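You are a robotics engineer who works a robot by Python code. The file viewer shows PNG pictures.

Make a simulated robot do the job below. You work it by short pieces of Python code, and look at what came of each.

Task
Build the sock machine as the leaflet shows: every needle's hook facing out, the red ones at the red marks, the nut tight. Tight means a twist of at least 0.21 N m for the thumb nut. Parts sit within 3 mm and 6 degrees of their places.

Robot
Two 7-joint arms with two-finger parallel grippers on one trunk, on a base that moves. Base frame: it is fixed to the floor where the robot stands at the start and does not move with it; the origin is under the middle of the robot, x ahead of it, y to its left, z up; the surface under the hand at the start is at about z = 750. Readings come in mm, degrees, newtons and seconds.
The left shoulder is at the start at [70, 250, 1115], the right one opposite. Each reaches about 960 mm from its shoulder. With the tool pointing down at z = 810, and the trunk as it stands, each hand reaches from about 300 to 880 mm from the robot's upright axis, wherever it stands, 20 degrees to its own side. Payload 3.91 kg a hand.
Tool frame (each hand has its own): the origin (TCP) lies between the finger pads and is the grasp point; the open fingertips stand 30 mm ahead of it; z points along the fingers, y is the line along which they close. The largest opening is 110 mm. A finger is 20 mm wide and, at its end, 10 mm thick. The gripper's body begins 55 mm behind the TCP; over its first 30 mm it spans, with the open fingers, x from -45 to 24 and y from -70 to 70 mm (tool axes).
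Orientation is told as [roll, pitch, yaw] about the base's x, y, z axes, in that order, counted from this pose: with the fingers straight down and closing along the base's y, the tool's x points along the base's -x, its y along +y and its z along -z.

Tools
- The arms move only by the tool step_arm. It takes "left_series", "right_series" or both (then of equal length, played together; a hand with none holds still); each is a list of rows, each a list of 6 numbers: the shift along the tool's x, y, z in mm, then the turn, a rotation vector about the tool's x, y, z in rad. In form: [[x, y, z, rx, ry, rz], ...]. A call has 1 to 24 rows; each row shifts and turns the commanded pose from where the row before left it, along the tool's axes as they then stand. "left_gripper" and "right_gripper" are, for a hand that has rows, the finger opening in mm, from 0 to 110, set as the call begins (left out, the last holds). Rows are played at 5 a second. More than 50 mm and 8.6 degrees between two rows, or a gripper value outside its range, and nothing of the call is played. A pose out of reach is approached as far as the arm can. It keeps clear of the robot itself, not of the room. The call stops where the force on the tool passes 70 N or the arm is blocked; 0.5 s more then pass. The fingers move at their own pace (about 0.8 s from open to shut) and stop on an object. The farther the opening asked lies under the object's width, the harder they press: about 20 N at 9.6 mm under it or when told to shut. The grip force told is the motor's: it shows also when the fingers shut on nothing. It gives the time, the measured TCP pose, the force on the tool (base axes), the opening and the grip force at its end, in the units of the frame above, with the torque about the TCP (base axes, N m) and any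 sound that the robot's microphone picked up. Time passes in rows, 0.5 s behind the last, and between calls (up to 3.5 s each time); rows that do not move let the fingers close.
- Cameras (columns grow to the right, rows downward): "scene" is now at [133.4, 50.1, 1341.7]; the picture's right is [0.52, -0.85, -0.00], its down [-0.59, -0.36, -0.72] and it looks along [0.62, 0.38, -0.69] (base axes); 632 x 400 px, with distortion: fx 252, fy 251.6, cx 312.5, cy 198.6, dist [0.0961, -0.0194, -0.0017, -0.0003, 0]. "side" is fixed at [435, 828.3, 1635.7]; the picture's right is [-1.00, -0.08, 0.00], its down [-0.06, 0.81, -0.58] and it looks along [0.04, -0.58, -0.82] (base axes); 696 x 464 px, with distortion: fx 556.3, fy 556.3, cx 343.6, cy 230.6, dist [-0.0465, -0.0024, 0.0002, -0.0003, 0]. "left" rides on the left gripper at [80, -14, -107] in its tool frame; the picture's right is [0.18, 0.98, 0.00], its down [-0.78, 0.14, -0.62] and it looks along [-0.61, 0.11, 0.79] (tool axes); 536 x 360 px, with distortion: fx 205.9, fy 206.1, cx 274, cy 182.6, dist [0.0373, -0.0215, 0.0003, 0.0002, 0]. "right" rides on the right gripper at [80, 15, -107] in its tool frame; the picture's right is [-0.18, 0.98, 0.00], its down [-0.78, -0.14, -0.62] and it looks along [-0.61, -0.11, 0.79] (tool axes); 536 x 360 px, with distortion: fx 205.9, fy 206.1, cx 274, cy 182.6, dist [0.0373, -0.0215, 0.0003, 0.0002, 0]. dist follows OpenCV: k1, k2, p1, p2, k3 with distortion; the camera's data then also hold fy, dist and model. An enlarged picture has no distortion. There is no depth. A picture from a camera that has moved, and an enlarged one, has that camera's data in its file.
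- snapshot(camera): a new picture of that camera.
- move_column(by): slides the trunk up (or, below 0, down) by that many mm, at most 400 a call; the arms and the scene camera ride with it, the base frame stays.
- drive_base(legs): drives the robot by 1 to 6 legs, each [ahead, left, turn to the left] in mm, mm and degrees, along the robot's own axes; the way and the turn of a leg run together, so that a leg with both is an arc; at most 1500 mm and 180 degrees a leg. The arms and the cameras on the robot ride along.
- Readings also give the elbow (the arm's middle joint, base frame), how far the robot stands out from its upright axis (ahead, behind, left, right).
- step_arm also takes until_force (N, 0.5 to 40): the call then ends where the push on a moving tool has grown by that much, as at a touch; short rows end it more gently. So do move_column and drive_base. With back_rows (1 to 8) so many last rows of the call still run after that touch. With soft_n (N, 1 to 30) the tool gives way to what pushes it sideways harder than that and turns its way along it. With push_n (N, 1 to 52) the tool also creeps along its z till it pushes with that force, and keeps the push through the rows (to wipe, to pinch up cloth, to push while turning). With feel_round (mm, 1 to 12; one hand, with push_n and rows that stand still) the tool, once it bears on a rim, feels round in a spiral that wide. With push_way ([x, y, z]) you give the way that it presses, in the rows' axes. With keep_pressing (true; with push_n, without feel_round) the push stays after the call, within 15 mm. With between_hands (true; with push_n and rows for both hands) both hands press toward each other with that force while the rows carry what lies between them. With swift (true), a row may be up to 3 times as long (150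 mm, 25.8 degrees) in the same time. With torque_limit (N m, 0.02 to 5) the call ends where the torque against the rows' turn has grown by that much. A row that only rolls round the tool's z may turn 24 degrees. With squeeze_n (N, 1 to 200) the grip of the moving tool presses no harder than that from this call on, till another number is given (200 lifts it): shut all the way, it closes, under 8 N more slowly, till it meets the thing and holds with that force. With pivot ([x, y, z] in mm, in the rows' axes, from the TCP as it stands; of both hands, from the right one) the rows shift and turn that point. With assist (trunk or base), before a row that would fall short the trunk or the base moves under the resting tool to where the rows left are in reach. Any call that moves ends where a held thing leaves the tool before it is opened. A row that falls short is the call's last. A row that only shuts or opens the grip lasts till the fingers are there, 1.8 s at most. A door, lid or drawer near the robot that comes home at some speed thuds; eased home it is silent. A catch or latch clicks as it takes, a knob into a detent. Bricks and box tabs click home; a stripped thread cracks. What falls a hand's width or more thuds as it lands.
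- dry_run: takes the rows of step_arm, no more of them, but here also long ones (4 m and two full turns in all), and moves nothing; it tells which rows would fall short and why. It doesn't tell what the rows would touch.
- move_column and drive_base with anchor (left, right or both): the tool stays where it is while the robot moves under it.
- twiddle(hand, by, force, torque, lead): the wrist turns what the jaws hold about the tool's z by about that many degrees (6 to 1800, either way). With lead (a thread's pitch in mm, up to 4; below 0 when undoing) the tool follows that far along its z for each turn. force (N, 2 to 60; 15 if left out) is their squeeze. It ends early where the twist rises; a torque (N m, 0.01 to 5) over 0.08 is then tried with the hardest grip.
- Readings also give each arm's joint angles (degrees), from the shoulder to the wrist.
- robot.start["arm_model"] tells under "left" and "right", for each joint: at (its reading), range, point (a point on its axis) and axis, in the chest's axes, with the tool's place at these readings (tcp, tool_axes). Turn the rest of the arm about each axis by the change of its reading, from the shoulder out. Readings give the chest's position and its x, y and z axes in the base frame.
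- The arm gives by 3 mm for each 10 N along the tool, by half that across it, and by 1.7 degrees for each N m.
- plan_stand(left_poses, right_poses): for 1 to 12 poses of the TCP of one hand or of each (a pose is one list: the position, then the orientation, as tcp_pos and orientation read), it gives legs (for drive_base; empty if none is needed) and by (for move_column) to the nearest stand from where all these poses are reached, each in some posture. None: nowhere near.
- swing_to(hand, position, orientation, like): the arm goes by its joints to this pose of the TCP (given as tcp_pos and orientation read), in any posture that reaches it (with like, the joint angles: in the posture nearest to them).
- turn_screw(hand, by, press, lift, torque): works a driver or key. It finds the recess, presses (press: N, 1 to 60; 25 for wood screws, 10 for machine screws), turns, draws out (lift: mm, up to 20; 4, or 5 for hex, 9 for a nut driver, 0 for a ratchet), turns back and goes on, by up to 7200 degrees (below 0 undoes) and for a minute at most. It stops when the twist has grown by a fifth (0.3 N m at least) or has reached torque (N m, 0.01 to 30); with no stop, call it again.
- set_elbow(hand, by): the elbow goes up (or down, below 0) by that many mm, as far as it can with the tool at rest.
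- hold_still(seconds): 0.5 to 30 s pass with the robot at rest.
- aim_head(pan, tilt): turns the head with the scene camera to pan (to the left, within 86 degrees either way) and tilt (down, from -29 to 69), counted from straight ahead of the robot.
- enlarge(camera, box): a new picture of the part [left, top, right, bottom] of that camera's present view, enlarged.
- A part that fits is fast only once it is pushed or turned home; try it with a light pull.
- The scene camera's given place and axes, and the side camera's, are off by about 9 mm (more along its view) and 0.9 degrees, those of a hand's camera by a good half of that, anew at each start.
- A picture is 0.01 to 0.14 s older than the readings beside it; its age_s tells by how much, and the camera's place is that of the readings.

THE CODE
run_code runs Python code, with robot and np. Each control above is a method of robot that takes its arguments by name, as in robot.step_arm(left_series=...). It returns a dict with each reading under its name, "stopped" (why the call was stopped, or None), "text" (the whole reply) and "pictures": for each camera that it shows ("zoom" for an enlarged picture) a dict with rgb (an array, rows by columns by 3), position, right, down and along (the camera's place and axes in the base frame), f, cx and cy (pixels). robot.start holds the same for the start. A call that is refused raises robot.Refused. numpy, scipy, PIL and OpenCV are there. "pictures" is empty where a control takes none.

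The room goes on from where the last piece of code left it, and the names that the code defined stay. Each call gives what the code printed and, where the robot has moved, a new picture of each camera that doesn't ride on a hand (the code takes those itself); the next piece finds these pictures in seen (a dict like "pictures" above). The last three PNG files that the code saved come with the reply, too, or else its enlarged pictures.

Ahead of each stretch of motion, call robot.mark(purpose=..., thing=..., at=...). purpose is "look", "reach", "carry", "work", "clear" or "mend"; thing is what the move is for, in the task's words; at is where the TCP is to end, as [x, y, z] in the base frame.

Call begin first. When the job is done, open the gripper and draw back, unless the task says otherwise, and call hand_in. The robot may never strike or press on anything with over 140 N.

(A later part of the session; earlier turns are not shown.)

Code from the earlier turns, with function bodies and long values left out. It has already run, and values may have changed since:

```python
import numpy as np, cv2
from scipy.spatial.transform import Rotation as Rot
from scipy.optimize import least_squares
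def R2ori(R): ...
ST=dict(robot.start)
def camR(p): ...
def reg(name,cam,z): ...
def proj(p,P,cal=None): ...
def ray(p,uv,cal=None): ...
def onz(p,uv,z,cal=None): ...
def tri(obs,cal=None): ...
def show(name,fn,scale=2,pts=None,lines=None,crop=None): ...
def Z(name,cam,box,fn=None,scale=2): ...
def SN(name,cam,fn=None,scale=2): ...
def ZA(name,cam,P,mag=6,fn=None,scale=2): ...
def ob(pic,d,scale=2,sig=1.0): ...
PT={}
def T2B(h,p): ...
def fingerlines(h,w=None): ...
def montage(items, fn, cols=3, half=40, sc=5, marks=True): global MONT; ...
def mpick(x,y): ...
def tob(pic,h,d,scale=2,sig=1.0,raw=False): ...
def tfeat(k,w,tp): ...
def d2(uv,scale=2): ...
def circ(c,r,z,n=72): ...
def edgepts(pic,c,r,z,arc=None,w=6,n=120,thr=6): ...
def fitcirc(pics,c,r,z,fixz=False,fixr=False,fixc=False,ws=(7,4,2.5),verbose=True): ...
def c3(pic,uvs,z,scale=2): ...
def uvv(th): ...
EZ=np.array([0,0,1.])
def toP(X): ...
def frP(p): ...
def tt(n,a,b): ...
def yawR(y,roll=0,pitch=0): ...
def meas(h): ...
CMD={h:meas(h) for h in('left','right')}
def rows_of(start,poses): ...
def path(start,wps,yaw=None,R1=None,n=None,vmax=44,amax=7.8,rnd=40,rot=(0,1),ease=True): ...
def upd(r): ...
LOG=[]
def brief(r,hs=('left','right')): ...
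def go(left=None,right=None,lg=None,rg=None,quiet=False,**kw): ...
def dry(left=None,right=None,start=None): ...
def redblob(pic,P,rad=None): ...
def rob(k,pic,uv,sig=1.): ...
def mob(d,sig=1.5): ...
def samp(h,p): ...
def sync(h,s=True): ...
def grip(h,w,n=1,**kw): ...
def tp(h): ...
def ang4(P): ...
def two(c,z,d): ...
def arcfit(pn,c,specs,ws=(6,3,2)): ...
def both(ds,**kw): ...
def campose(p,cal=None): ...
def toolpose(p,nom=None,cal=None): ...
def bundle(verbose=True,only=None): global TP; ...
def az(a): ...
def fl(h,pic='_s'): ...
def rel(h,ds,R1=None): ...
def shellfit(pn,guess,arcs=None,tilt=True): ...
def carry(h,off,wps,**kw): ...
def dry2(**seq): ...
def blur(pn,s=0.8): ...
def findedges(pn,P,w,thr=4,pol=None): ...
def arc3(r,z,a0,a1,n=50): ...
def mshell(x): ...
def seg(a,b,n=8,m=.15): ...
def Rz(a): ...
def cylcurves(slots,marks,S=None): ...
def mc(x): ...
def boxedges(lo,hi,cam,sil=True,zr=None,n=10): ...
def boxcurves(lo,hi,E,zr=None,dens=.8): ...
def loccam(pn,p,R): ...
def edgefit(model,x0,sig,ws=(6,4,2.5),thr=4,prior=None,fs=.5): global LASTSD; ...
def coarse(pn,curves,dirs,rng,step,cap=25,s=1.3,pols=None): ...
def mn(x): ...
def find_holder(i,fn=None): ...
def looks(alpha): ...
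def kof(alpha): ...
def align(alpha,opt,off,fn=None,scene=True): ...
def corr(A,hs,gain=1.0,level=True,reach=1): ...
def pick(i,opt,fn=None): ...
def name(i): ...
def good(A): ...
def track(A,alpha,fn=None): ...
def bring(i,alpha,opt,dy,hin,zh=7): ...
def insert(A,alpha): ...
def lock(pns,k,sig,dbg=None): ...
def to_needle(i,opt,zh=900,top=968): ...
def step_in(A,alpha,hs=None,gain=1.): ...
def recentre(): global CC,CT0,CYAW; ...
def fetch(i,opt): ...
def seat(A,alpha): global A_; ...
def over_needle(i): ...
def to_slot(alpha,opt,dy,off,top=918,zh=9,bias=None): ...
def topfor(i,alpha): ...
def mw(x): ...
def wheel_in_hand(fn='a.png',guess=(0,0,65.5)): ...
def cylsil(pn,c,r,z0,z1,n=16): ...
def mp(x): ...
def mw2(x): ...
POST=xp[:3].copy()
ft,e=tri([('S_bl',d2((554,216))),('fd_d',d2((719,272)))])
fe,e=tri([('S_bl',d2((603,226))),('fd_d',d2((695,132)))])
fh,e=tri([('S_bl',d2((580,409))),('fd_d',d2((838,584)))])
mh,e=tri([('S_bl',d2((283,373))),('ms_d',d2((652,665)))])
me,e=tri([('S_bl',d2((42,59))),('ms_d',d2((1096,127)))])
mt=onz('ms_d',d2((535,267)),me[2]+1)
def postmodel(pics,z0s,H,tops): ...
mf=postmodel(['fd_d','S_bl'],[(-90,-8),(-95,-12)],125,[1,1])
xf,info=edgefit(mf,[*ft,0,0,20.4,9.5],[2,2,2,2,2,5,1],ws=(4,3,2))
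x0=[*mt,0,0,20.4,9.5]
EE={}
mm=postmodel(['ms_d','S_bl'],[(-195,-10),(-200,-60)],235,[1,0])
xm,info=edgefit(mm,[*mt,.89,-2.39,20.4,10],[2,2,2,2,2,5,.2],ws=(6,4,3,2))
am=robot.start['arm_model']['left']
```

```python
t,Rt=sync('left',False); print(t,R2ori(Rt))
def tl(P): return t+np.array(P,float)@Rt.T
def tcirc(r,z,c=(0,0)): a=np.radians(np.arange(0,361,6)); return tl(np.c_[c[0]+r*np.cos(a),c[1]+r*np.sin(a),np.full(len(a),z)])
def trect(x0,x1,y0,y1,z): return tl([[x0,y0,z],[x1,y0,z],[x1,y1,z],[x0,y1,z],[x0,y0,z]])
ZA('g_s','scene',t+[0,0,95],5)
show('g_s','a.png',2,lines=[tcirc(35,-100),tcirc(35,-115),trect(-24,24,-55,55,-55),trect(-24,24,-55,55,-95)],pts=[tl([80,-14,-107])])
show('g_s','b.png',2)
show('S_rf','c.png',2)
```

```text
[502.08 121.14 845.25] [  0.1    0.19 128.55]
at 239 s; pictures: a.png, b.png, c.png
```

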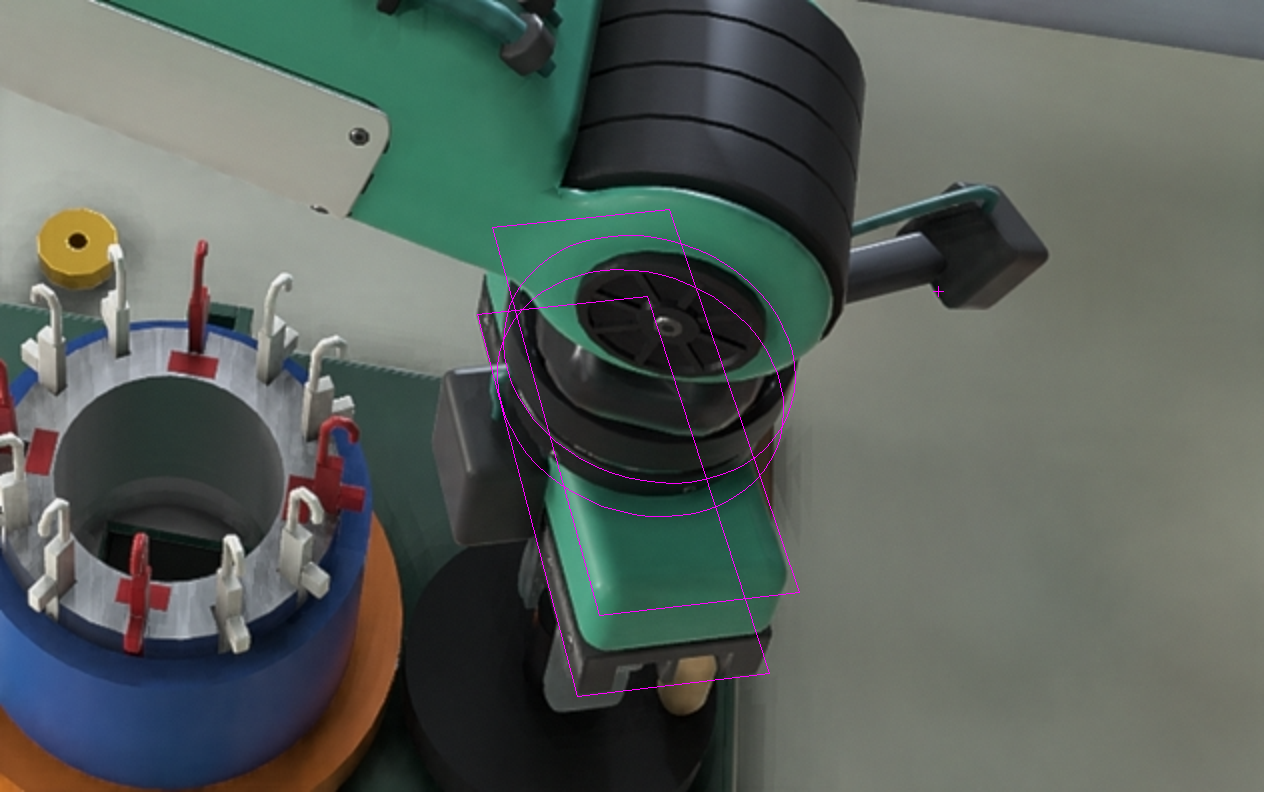

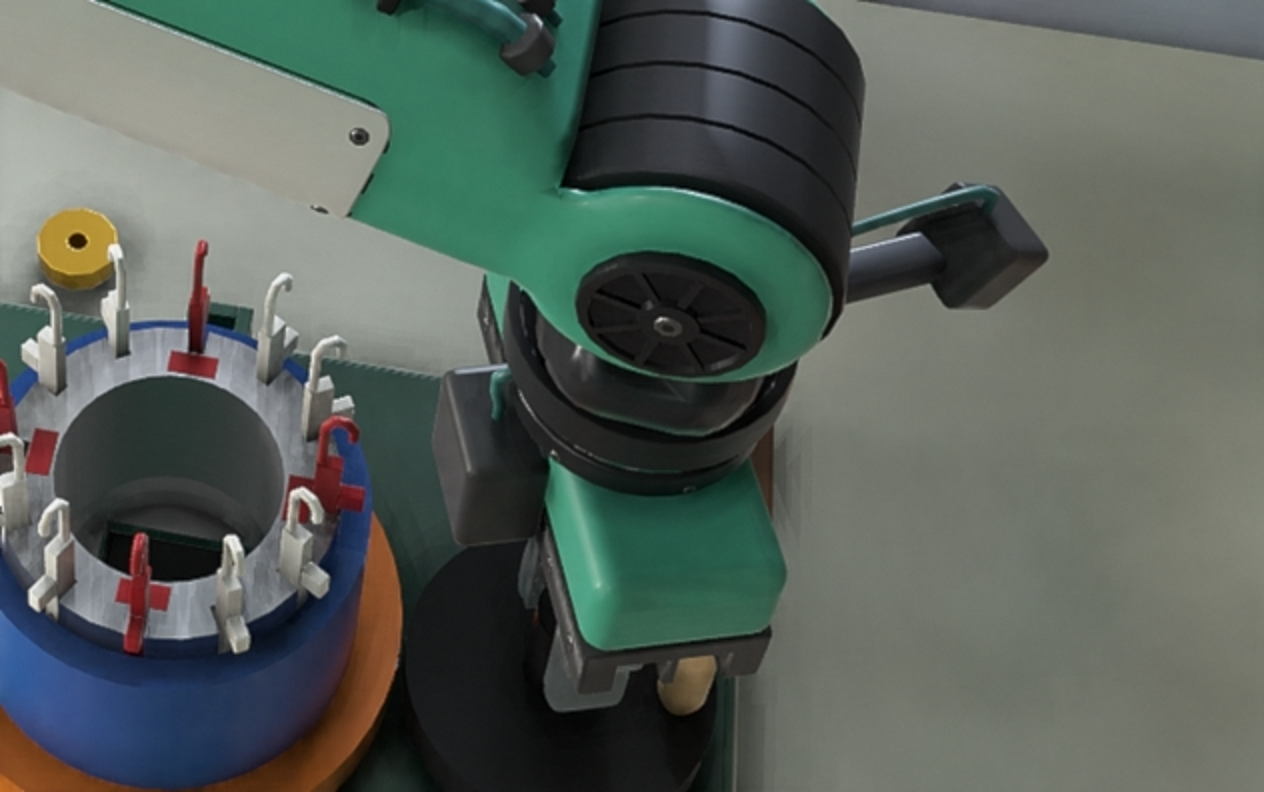

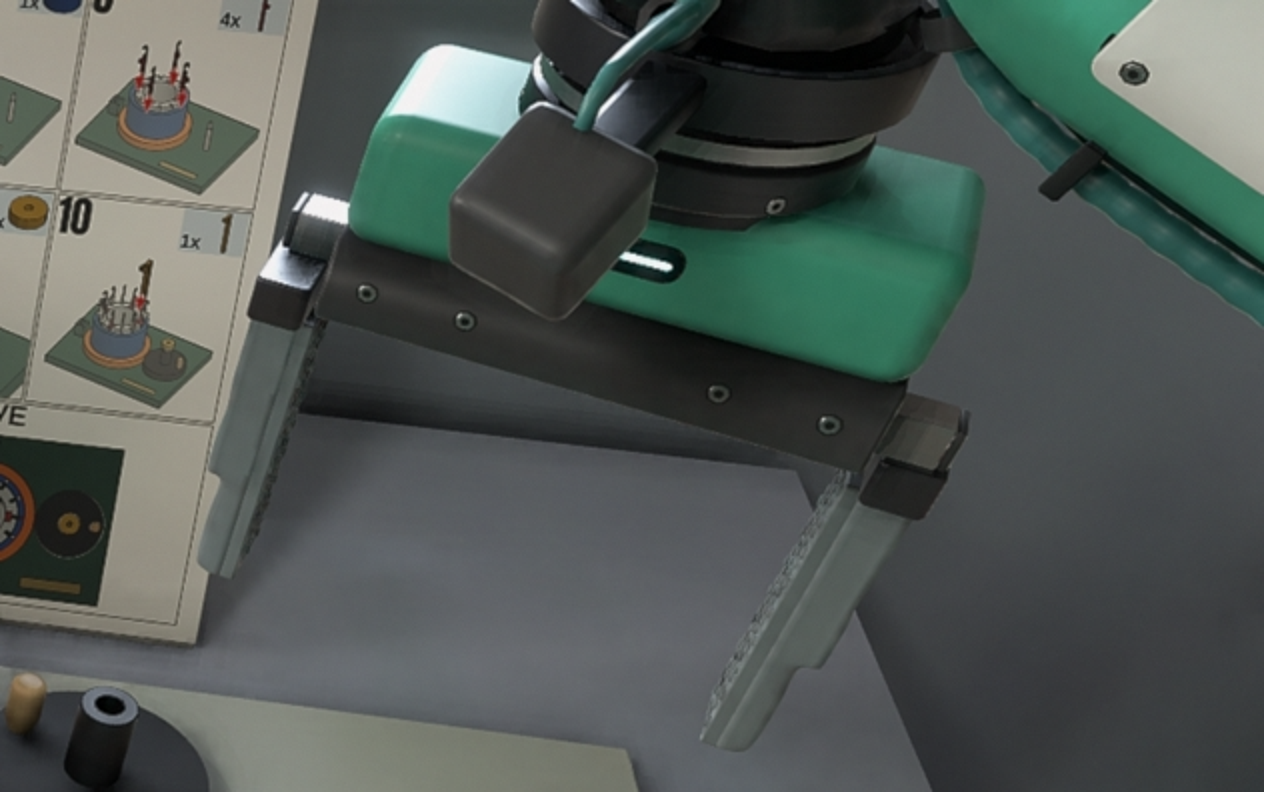

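```python
AM=robot.start['arm_model']['left']; AP=np.array(AM['point']); AA=np.array(AM['axis']); AA/=np.linalg.norm(AA,axis=1)[:,None]; AT=np.array(AM['at']); ARG=np.array(AM['range'])
def fk(q):
    R=np.eye(3); p=np.zeros(3); J=[]
    for i in range(7):
        J.append(R@AP[i]+p); Ri=Rot.from_rotvec(AA[i]*np.radians(q[i]-AT[i])).as_matrix(); p=p+R@(AP[i]-Ri@AP[i]); R=R@Ri
    Cp=np.array(ST['chest position']); Ca=np.array(ST['chest axes']).T
    return Cp+Ca@(R@np.array(AM['tcp'])+p), Ca@R@np.array(AM['tool_axes']).T, Cp+np.array(J)@Ca.T
q0=np.array(ST['left_joint angles']); p,R,J=fk(q0); print(p,R2ori(R),J[3],J[5],ST['left_elbow'])
def swivel(J):
    s,e,w=J[1],J[3],J[5]; n=(w-s)/np.linalg.norm(w-s); l=np.cross(EZ,n); l/=np.linalg.norm(l); up=np.cross(n,l); d=e-s
    return np.degrees(np.arctan2(d@up,d@l))
def ik(P,Rt,sw,qi):
    def res(q):
        p,R,J=fk(q); return np.r_[p-P,Rot.from_matrix(R.T@Rt).as_rotvec()*300,(swivel(J)-sw)*2]
    s=least_squares(res,np.clip(qi,ARG[:,0]+1,ARG[:,1]-1),bounds=(ARG[:,0],ARG[:,1])); return s.x,np.linalg.norm(s.fun)
print('swivel now',swivel(J))
MT=np.array(xm[:3]); ME=me.copy(); FT=np.array(xf[:3]); WS=np.array([672.5,501.0,763.5])
MASTP=np.r_[seg(MT,ME+(ME-MT)*.1,12,0),seg(MT,mh,12,0)]
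def segd(a,b,P):
    d=b-a; s=np.clip((P-a)@d/(d@d),0,1); return np.linalg.norm(P-a-s[:,None]*d,axis=1).min()
def clr(q): J=fk(q)[2]; return round(segd(J[3],J[5],MASTP))
for sw in (0,15,30,45,60):
    q,e=ik(WS*[1,1,0]+[0,0,791],yawR(35.4),sw,[70,50,-90,50,60,-60,20]); q2,e2=ik(WS*[1,1,0]+[0,0,940],yawR(35.4),sw,q)
    print(sw,q,round(e,1),fk(q)[2][3],clr(q),'| up',q2,round(e2,1),clr(q2))
print([ (round(r['time']),round(swivel(fk(np.array(r['left_joint angles']))[2]))) for r in LOG[-25:]])
```

```text
[498.37 119.59 846.51] [ -0.12   0.15 128.35] [ 383.88  459.28 1131.89] [ 497.75  119.84 1036.51] [382.3, 461.7, 1129.1]
swivel now -1.6846006958168598
0 [ 59.24  44.95 -77.29  51.26  79.   -69.22  41.29] 0.0 [ 327.66  516.71 1115.82] 89 | up [ 73.08  53.89 -82.24  66.32  83.38 -80.5   47.71] 0.0 172
15 [ 68.05  45.25 -97.19  51.26  92.19 -62.52  41.85] 0.0 [ 343.65  517.97 1151.03] 101 | up [  86.34   53.33 -105.71   66.32   95.73  -72.01   47.78] 0.0 187
30 [  76.37   43.43 -116.66   51.26  106.24  -55.89   40.6 ] 0.0 [ 362.47  509.82 1183.83] 113 | up [  97.68   49.8  -127.38   66.32  108.84  -63.71   45.83] 0.0 194
45 [  83.13   39.79 -134.81   51.25  121.74  -49.75   37.17] 0.0 [ 382.84  492.84 1212.01] 123 | up [ 105.6    44.06 -145.95   66.31  123.38  -56.08   41.51] 0.0 199
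60 [  86.39   35.98 -147.     50.43  134.9   -46.23   32.51] 7.9 [ 398.76  473.9  1226.3 ] 129 | up [ 104.89   42.56 -147.     64.15  125.92  -56.38   39.84] 27.3 200
[(177, 16), (178, 16), (183, -10), (184, -9), (188, -8), (190, -10), (195, 12), (197, 15), (198, 15), (201, -5), (202, -5), (206, -4), (210, 19), (212, 22), (212, 22), (216, -7), (217, -7), (221, -6), (223, -7), (226, -11), (228, -11), (228, -11), (233, -2), (235, -2), (239, -2)]
at 239 s; pictures: none, as the robot has not moved
```

```python
qs,e=ik(np.array([498.4,119.6,962]),yawR(128.3),0,q0); qe,e=ik(np.array([672.5,501,940]),yawR(35.4),30,[97,50,-127,66,108,-63,45]); print(qs,qe)
for s in np.linspace(0,1,9):
    p,R,J=fk(qs+(qe-qs)*s); print(p.round(),R2ori(R).round(),clr(qs+(qe-qs)*s))
t,Rt=CMD['left']
P=[CMD['left']]*2+path(CMD['left'],[t+[0,0,115]])
print(dry2(left=P))
robot.mark(purpose='clear',thing='black wheel',at=[501,122,959])
r=go(left=P,lg=38)
ZA('w_s2','scene',[502,122,810],6,'a.png'); ZA('w_d2','side',[502,122,810],6,'b.png'); ZA('w_l2','left',[502,122,820],3,'c.png')
```

```text
[  79.5    36.96  -94.86  112.74   77.85  -82.93 -154.81] [  97.68   49.8  -127.38   66.32  108.84  -63.71   45.83]
[498. 120. 962.] [  0.   0. 128.] 247
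[525. 153. 947.] [ -0.  -3. 161.] 255
[552. 190. 935.] [  -3.   -4. -166.] 261
[578. 232. 926.] [  -6.   -3. -133.] 261
[602. 278. 921.] [  -7.    0. -100.] 255
[624. 328. 919.] [ -6.   3. -66.] 245
[644. 382. 922.] [ -3.   4. -32.] 232
[660. 440. 929.] [-0.  3.  2.] 216
[673. 501. 940.] [ 0.  0. 35.] 194
every row is in reach
t 241.4
 l p [502.0, 119.7, 959.5] o [0.0, 0.1, 128.3] F [0.9, 0.0, -0.1] T [0.01, 0.01, 0.0] w 38.2 g 0.0 cmd-err [-0.08 -1.44 -0.75] j [76, 37, -91, 113, 76, -86, -155] elb [391, 474, 1182]
 left joints allow a turn about the tool's z of: [10.0, -340.0]
at 241 s; pictures: scene, side, a.png, b.png, c.png
```

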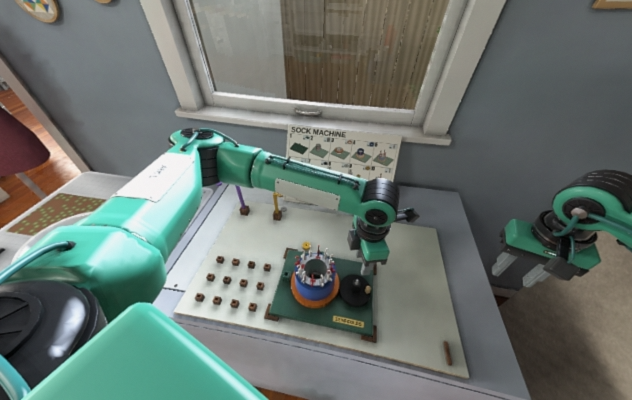

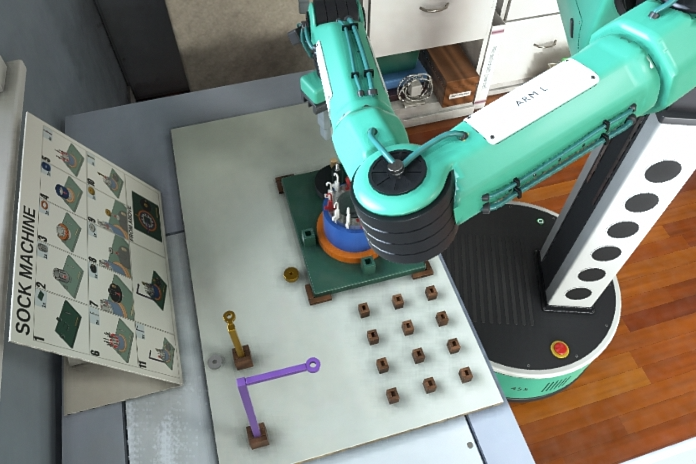

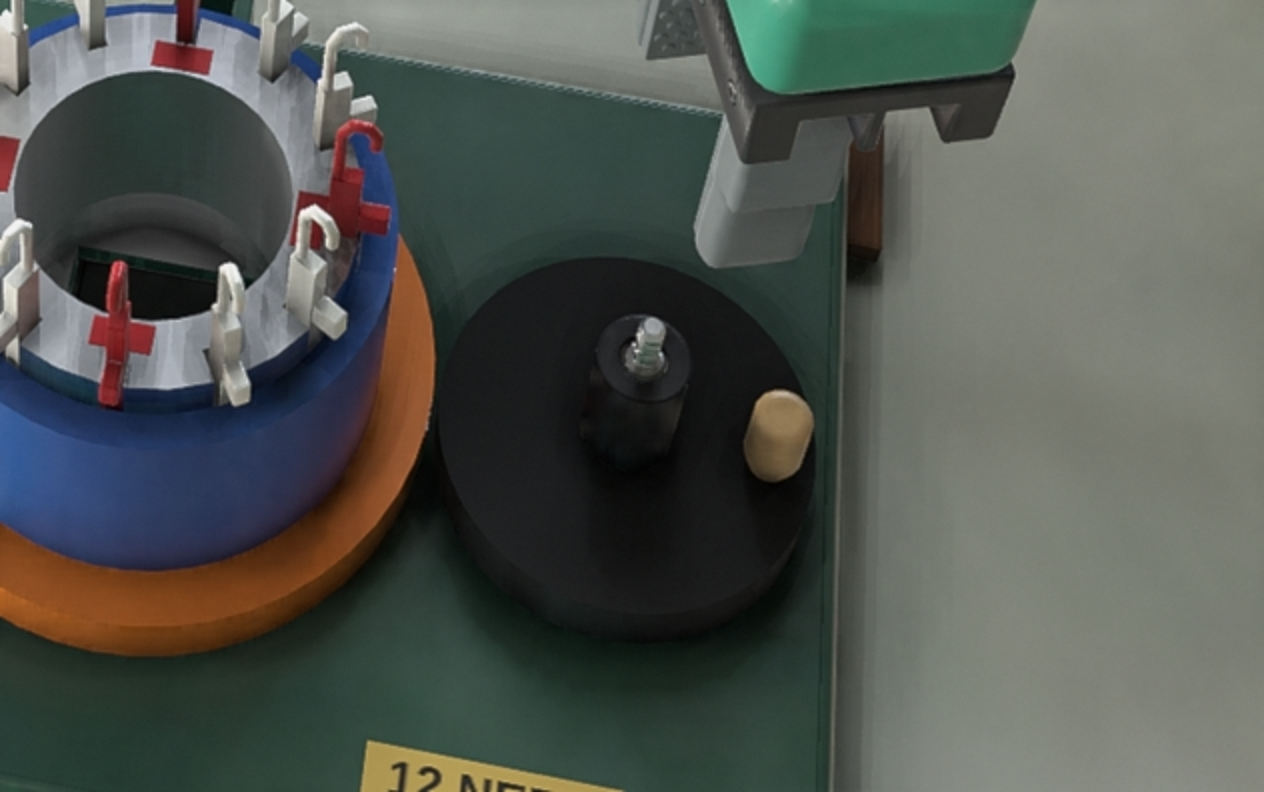

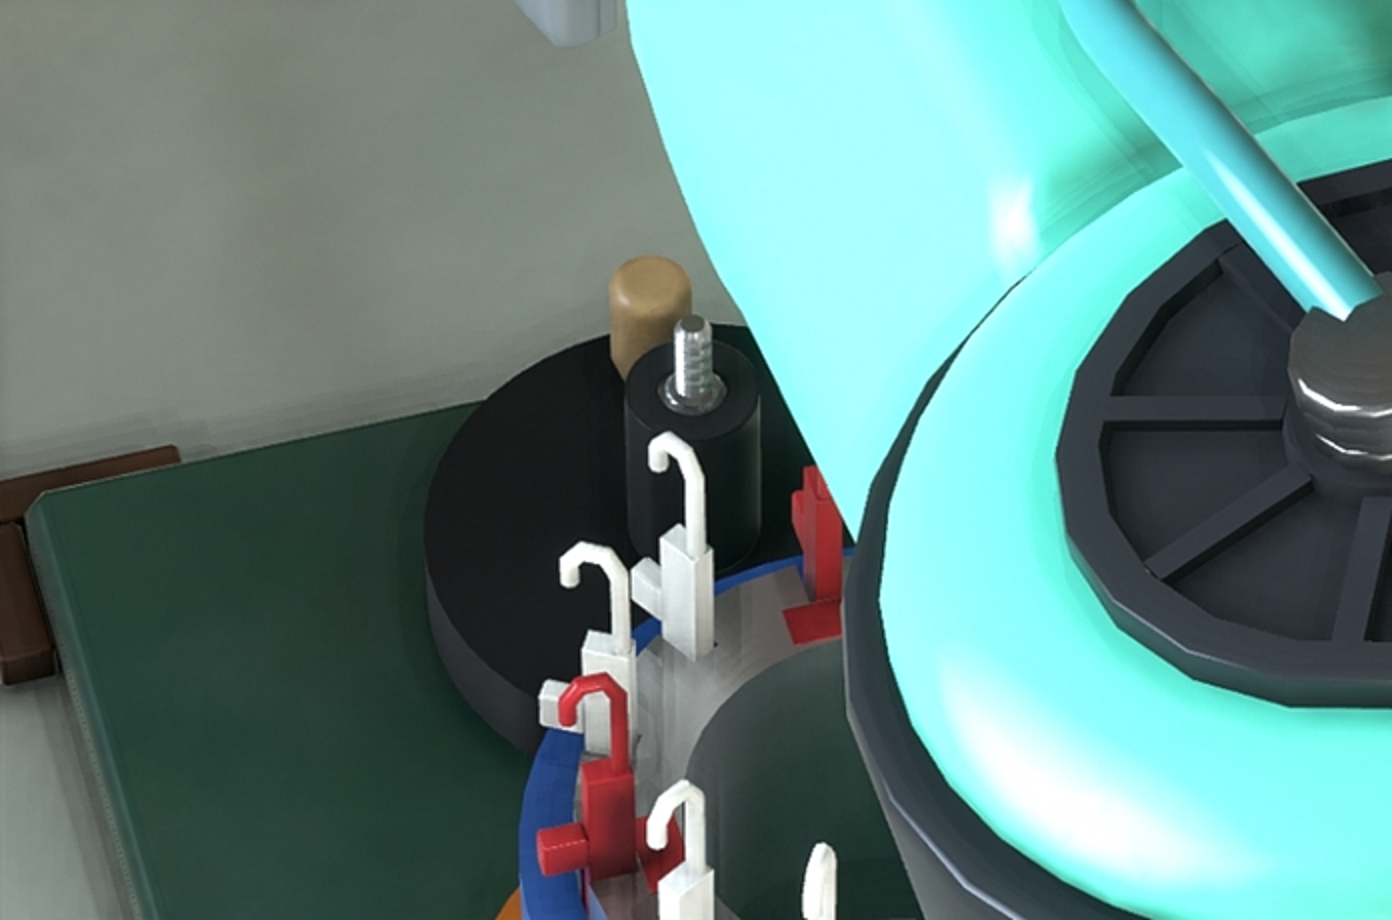

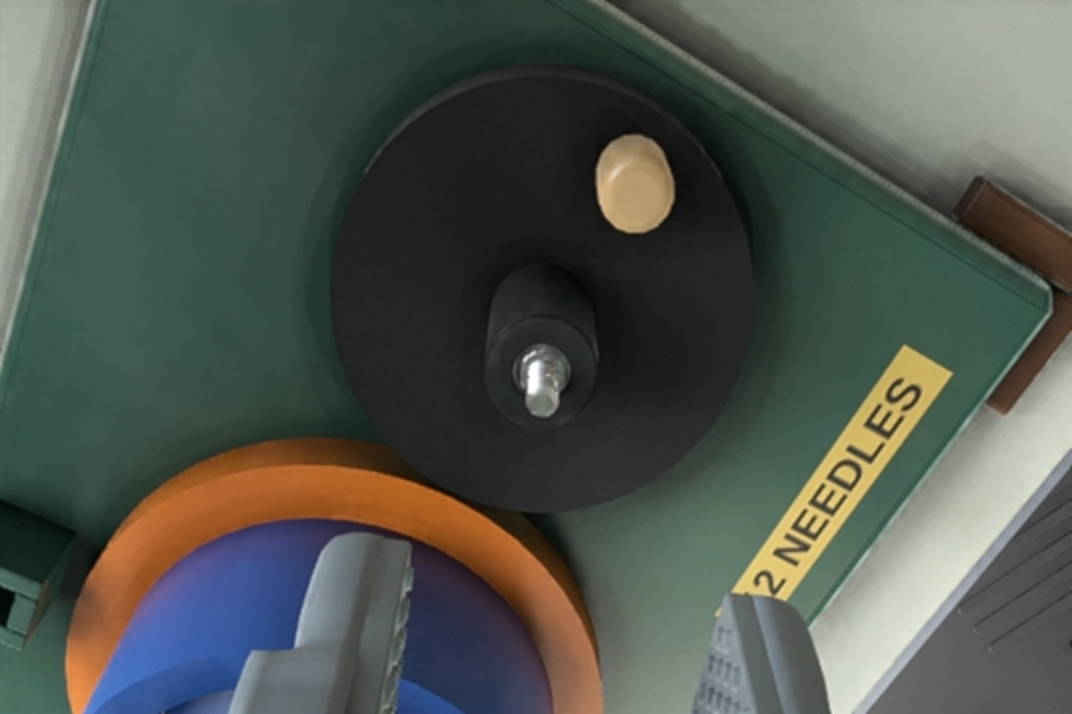

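```python
hub=fitcirc(['w_s2',('w_d2',(-150,100))] if False else ['w_s2','w_d2'],POST[:2],11,828.5,ws=(4,2.5))
st,e=tri([('w_s2',d2((653,327))),('w_d2',d2((693,323)))]); print('stud tip',st,e)
sh=fitcirc(['w_s2','w_d2'],hub[:2],5.3,hub[2],ws=(3,2))
show('w_d2','a.png',5,lines=[arc3(11,0,0,360,40)+np.r_[hub[:3]] if False else np.c_[hub[0]+hub[3]*np.cos(np.linspace(0,6.3,40)),hub[1]+hub[3]*np.sin(np.linspace(0,6.3,40)),np.full(40,hub[2])]],pts=[POST,st],crop=(270,120,420,260))
q0=np.array(ST['left_joint angles']); qe,e=ik(np.array([669,499,957]),yawR(35.4),28,[97,50,-127,66,108,-63,45])
for s in np.linspace(0,1,9):
    p,R,J=fk(q0+(qe-q0)*s); print(p.round(),R2ori(R).round(),clr(q0+(qe-q0)*s))
robot.mark(purpose='reach',thing='grey washer',at=[672,501,955])
r=robot.swing_to(hand='left',position=[672.5,501,955],orientation=[0,0,35.4],like=[float(x) for x in qe]); upd(r); LOG.append(r); print(r['text'])
sync('left'); print(CMD['left'][0],R2ori(CMD['left'][1])); q=np.array(ST['left_joint angles']); print(swivel(fk(q)[2]),clr(q))
ZA('WA1','left',WS,4,'b.png'); SN('WA1f','left','c.png')
```

```text
circle c [502.75 122.88] z 829.33 r 10.72 med 0.15 n 193
stud tip [502.31 122.52 844.1 ] [0.18, 0.18]
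circle c [502.57 122.97] z 829.74 r 4.72 med 0.11 n 145
[498. 118. 961.] [ -0.   0. 128.] 234
[524. 152. 947.] [ -1.  -3. 161.] 244
[550. 189. 937.] [  -3.   -4. -167.] 254
[575. 231. 930.] [  -6.   -2. -133.] 257
[599. 277. 927.] [  -7.    1. -100.] 254
[621. 328. 929.] [ -5.   4. -67.] 247
[641. 381. 934.] [ -2.   5. -33.] 237
[657. 439. 943.] [0. 3. 1.] 225
[669. 499. 957.] [-0. -0. 35.] 206
time: 246.6
left_tcp_pos: [671.6, 502.2, 954.7]
left_orientation: [0.1, 0.0, 35.4]
left_wrist_force: [-0.1, 0.5, 0.5]
left_wrist_torque: [-0.01, -0.01, 0.01]
left_gripper_width: 38.2
left_grasp_force: 0.1
left_joint angles: [96.6, 52.5, -120.6, 69.0, 103.3, -67.8, 48.3]
left_elbow: [327.5, 555.9, 1280.7]
right_tcp_pos: [587.6, -149.8, 1031.4]
right_orientation: [-0.1, 0.1, 5.1]
right_wrist_force: [-0.9, 0.8, 0.7]
right_wrist_torque: [0.0, 0.04, 0.01]
right_gripper_width: 40.3
right_grasp_force: 0.1
right_joint angles: [86.3, 36.8, -90.9, 100.4, -93.7, 87.5, -121.4]
right_elbow: [402.5, -472.0, 1240.2]
trunk travel left (down, up): [-698.0, 242.0]
robot x, y, heading: [-1.5, -1.9, -0.1]
stands out: [724.0, 290.0, 638.0, 543.0]
chest position: [5.4, 0.7, 1261.9]
chest axes: [[1.0, 0.0, -0.0043], [0.0, 1.0, -0.0009], [0.0043, 0.0009, 1.0]]
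head pan, tilt: [31.2, 43.3]
[671.54 500.34 954.31] [ 0.2  -0.12 35.45]
23.814030495228884 205
at 247 s; pictures: scene, side, a.png, b.png, c.png
```

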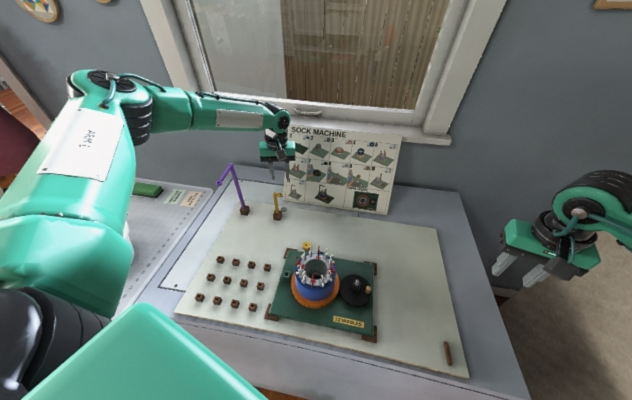

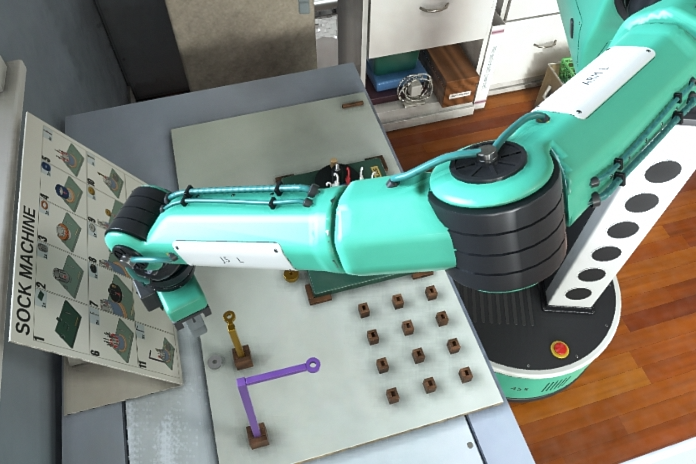

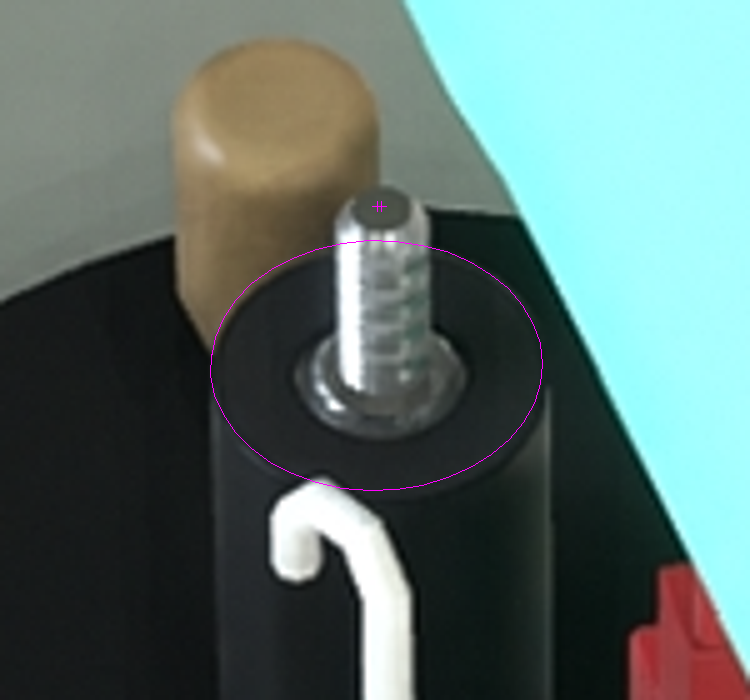

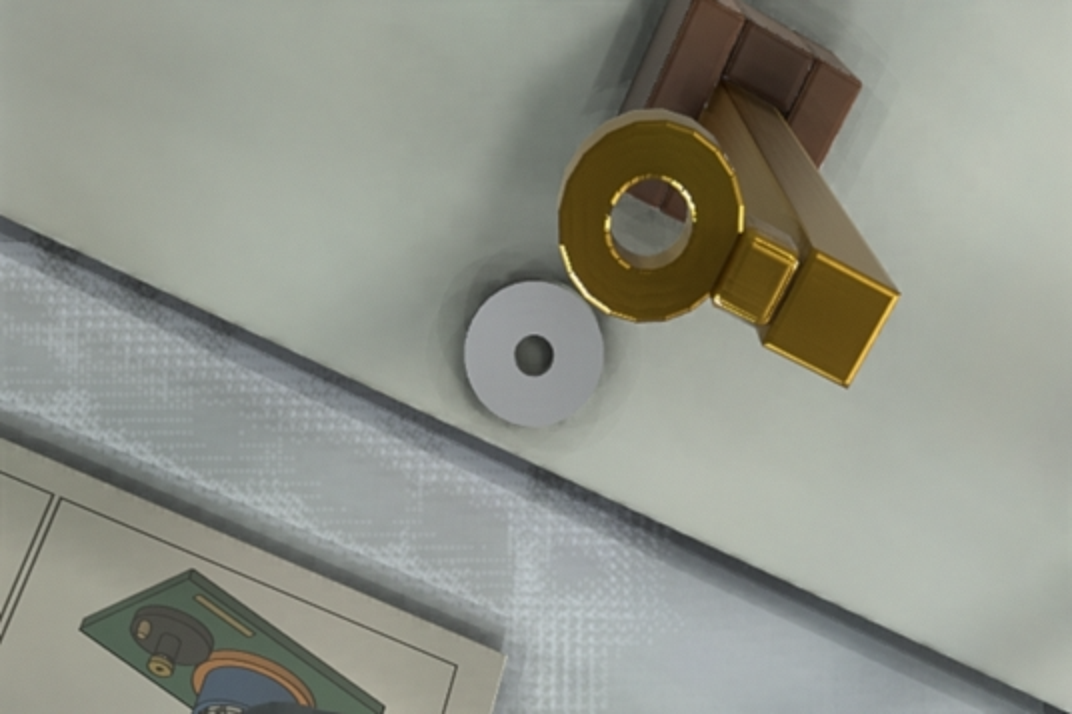

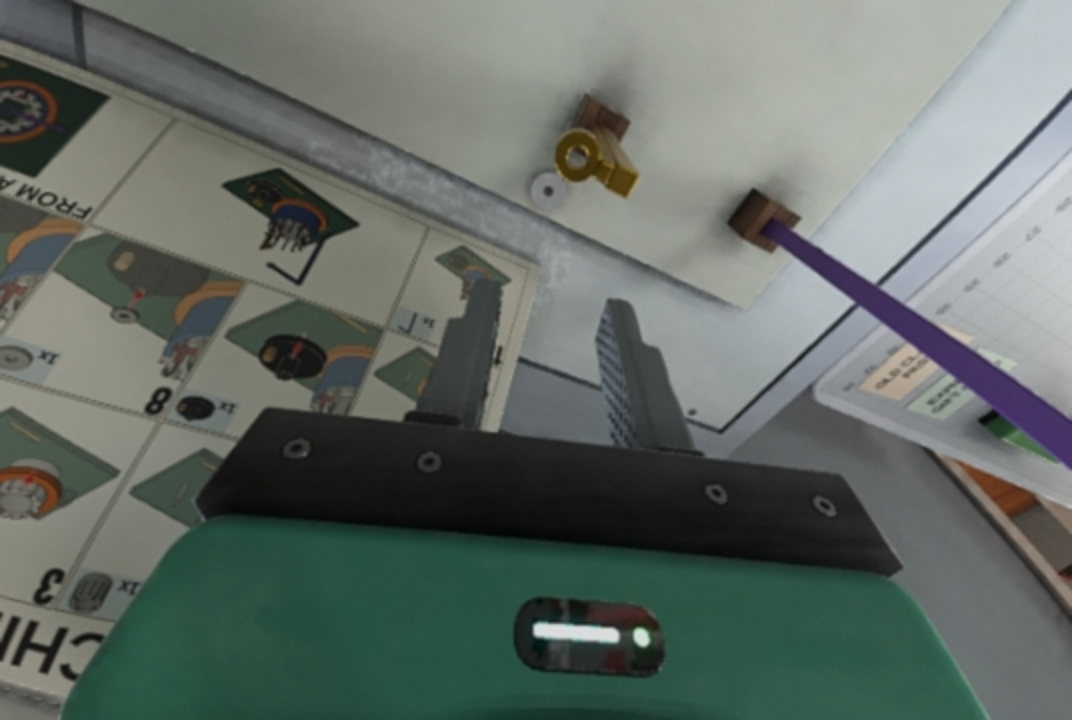

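```python
w1=fitcirc(['WA1'],WS[:2],12,763.5,fixr=True); w1b=fitcirc(['WA1'],w1[:2],12,763.5,fixz=True); w1c=fitcirc(['WA1'],w1[:2],3.3,763.5,fixz=True,ws=(3,2))
t,Rt=CMD['left']
Rf=Rz(20.5); print('feeder corners in tool',[(Rt.T@(FT+Rf@[a,b,0]-t)).round(1) for a in(-5,5) for b in (-5,5)],(Rt.T@(fe-t)).round(1))
ZA('ms_s','scene',[570,570,880],5,'a.png')
ZA('lf_s','scene',frP([380,20,830]),6,'b.png')
ZA('lf_s2','scene',frP([440,10,910]),6,'c.png')
```

```text
circle c [673.24 501.17] z 761.50 r 12.00 med 0.04 n 102
circle c [672.85 500.77] z 763.50 r 11.92 med 0.04 n 102
circle c [672.89 500.77] z 763.50 r 3.37 med 0.02 n 120
feeder corners in tool [array([47.8, 18.2, 66.1]), array([45.2, 27.9, 66.1]), array([38.1, 15.6, 66.1]), array([35.5, 25.3, 66.1])] [47.   2.2 66.4]
at 247 s; pictures: a.png, b.png, c.png
```

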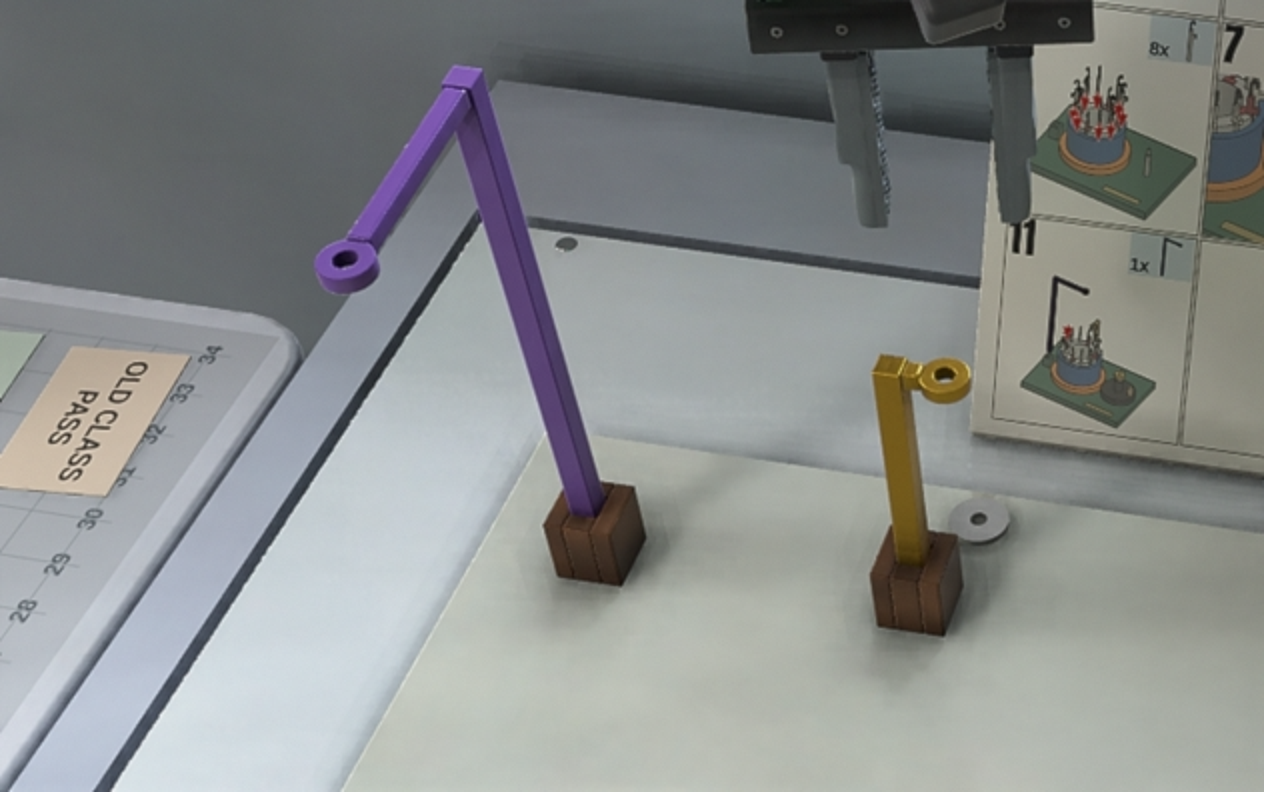

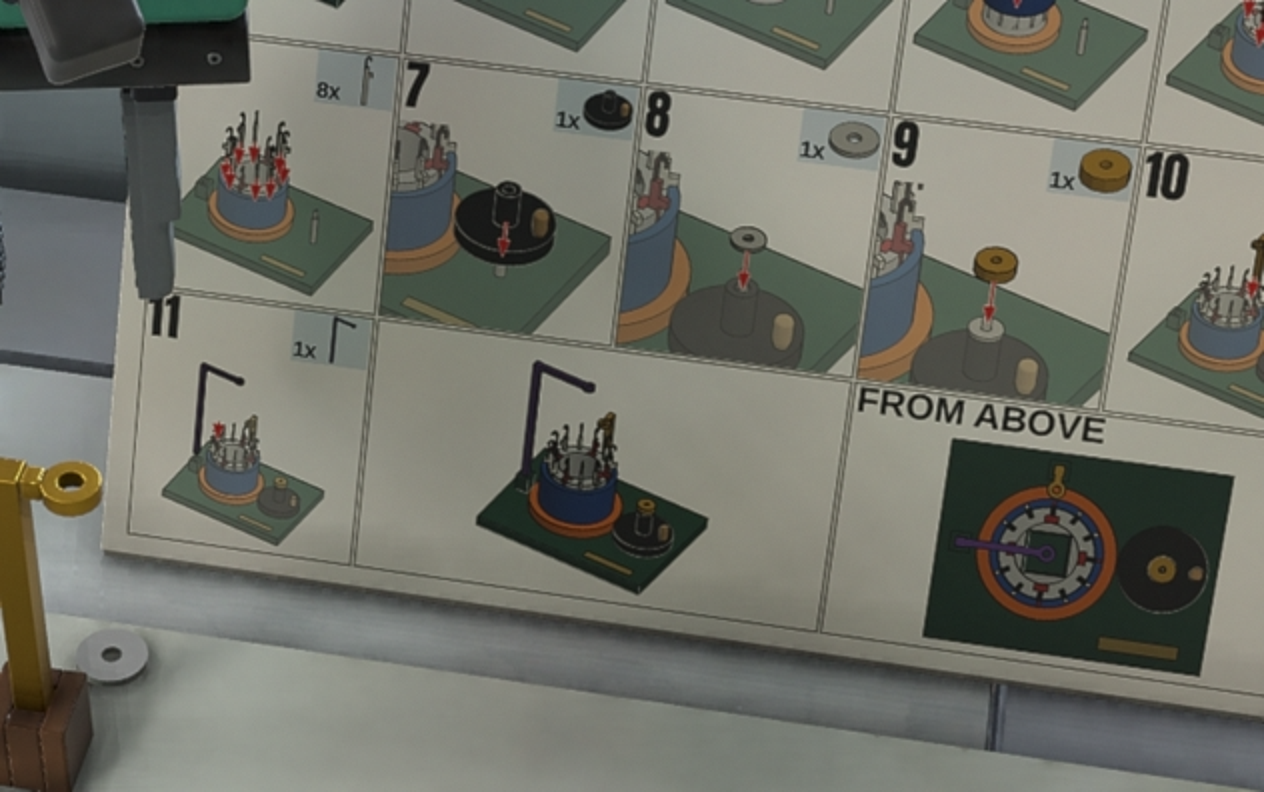

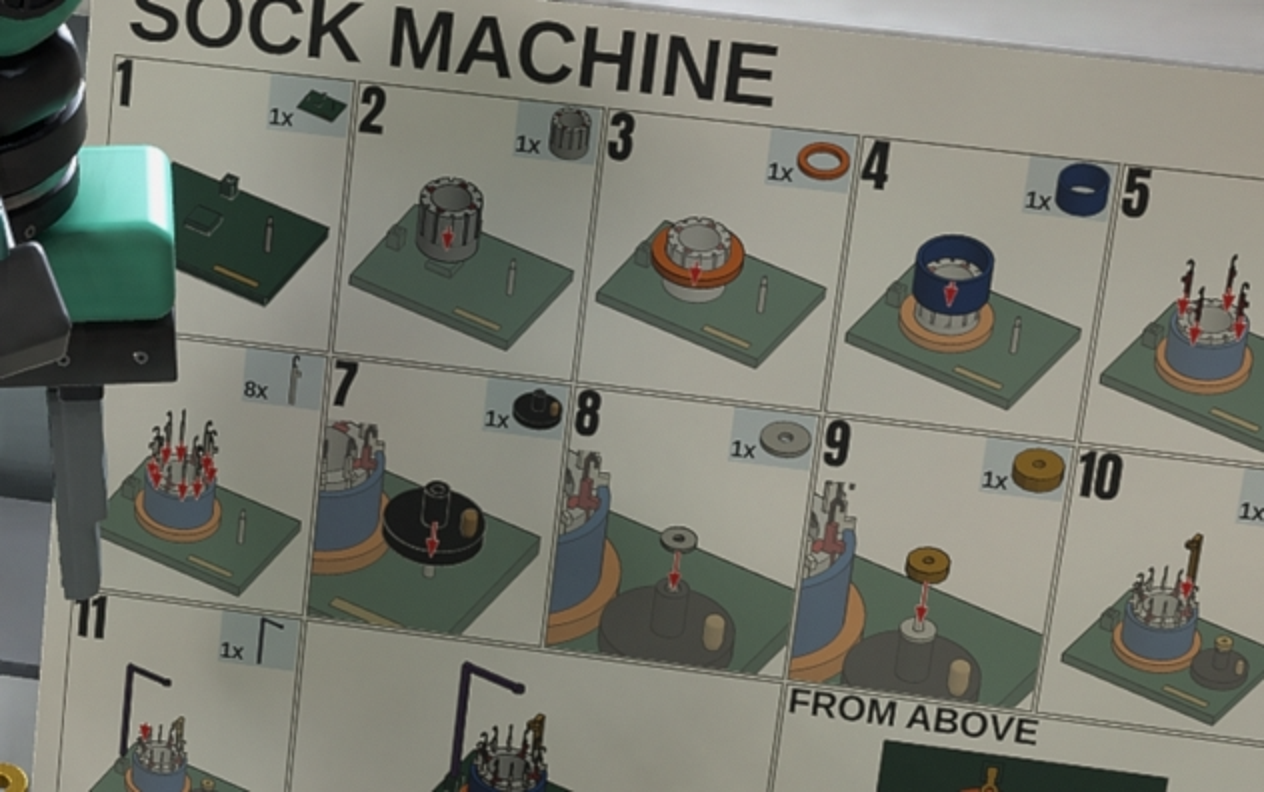

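```python
WS=np.array([672.8,500.9,763.5]); Rw=yawR(35.4)
P=path(CMD['left'],[[WS[0],WS[1],915],[WS[0],WS[1],806]],R1=Rw,vmax=30)
print(len(P),dry2(left=P))
robot.mark(purpose='reach',thing='grey washer',at=[672.8,501,791])
r=go(left=P+[P[-1]])
sync('left'); t,Rt=CMD['left']; print(t,R2ori(Rt)); q=np.array(ST['left_joint angles']); print(swivel(fk(q)[2]),clr(q))
ZA('WA2','left',WS,3,'b.png'); ZA('WA2s','scene',WS+[0,0,70],5,'c.png')
w2=fitcirc(['WA2'],WS[:2],12,763.5,fixz=True); w2=fitcirc(['WA2'],w2[:2],11.94,763.5,fixr=True)
print('washer in tool',Rt.T@(w2[:3]-t))
```

```text
7 every row is in reach
t 248.6
 l p [673.0, 500.5, 807.6] o [-0.3, 0.1, 35.3] F [0.2, -0.2, 0.6] T [0.01, 0.0, 0.03] w 38.2 g 0.0 cmd-err [ 0.2 -0.4  1.6] j [80, 45, -119, 55, 106, -56, 42] elb [356, 521, 1201]
 left joints allow a turn about the tool's z of: [210.0, -130.0]
[673.24 499.86 807.78] [-0.22  0.11 35.25]
30.61923632405566 120
circle c [672.98 500.68] z 763.50 r 11.93 med 0.02 n 120
circle c [673.04 500.73] z 763.36 r 11.94 med 0.02 n 120
washer in tool [-0.42  1.   44.42]
at 249 s; pictures: scene, side, b.png, c.png
```

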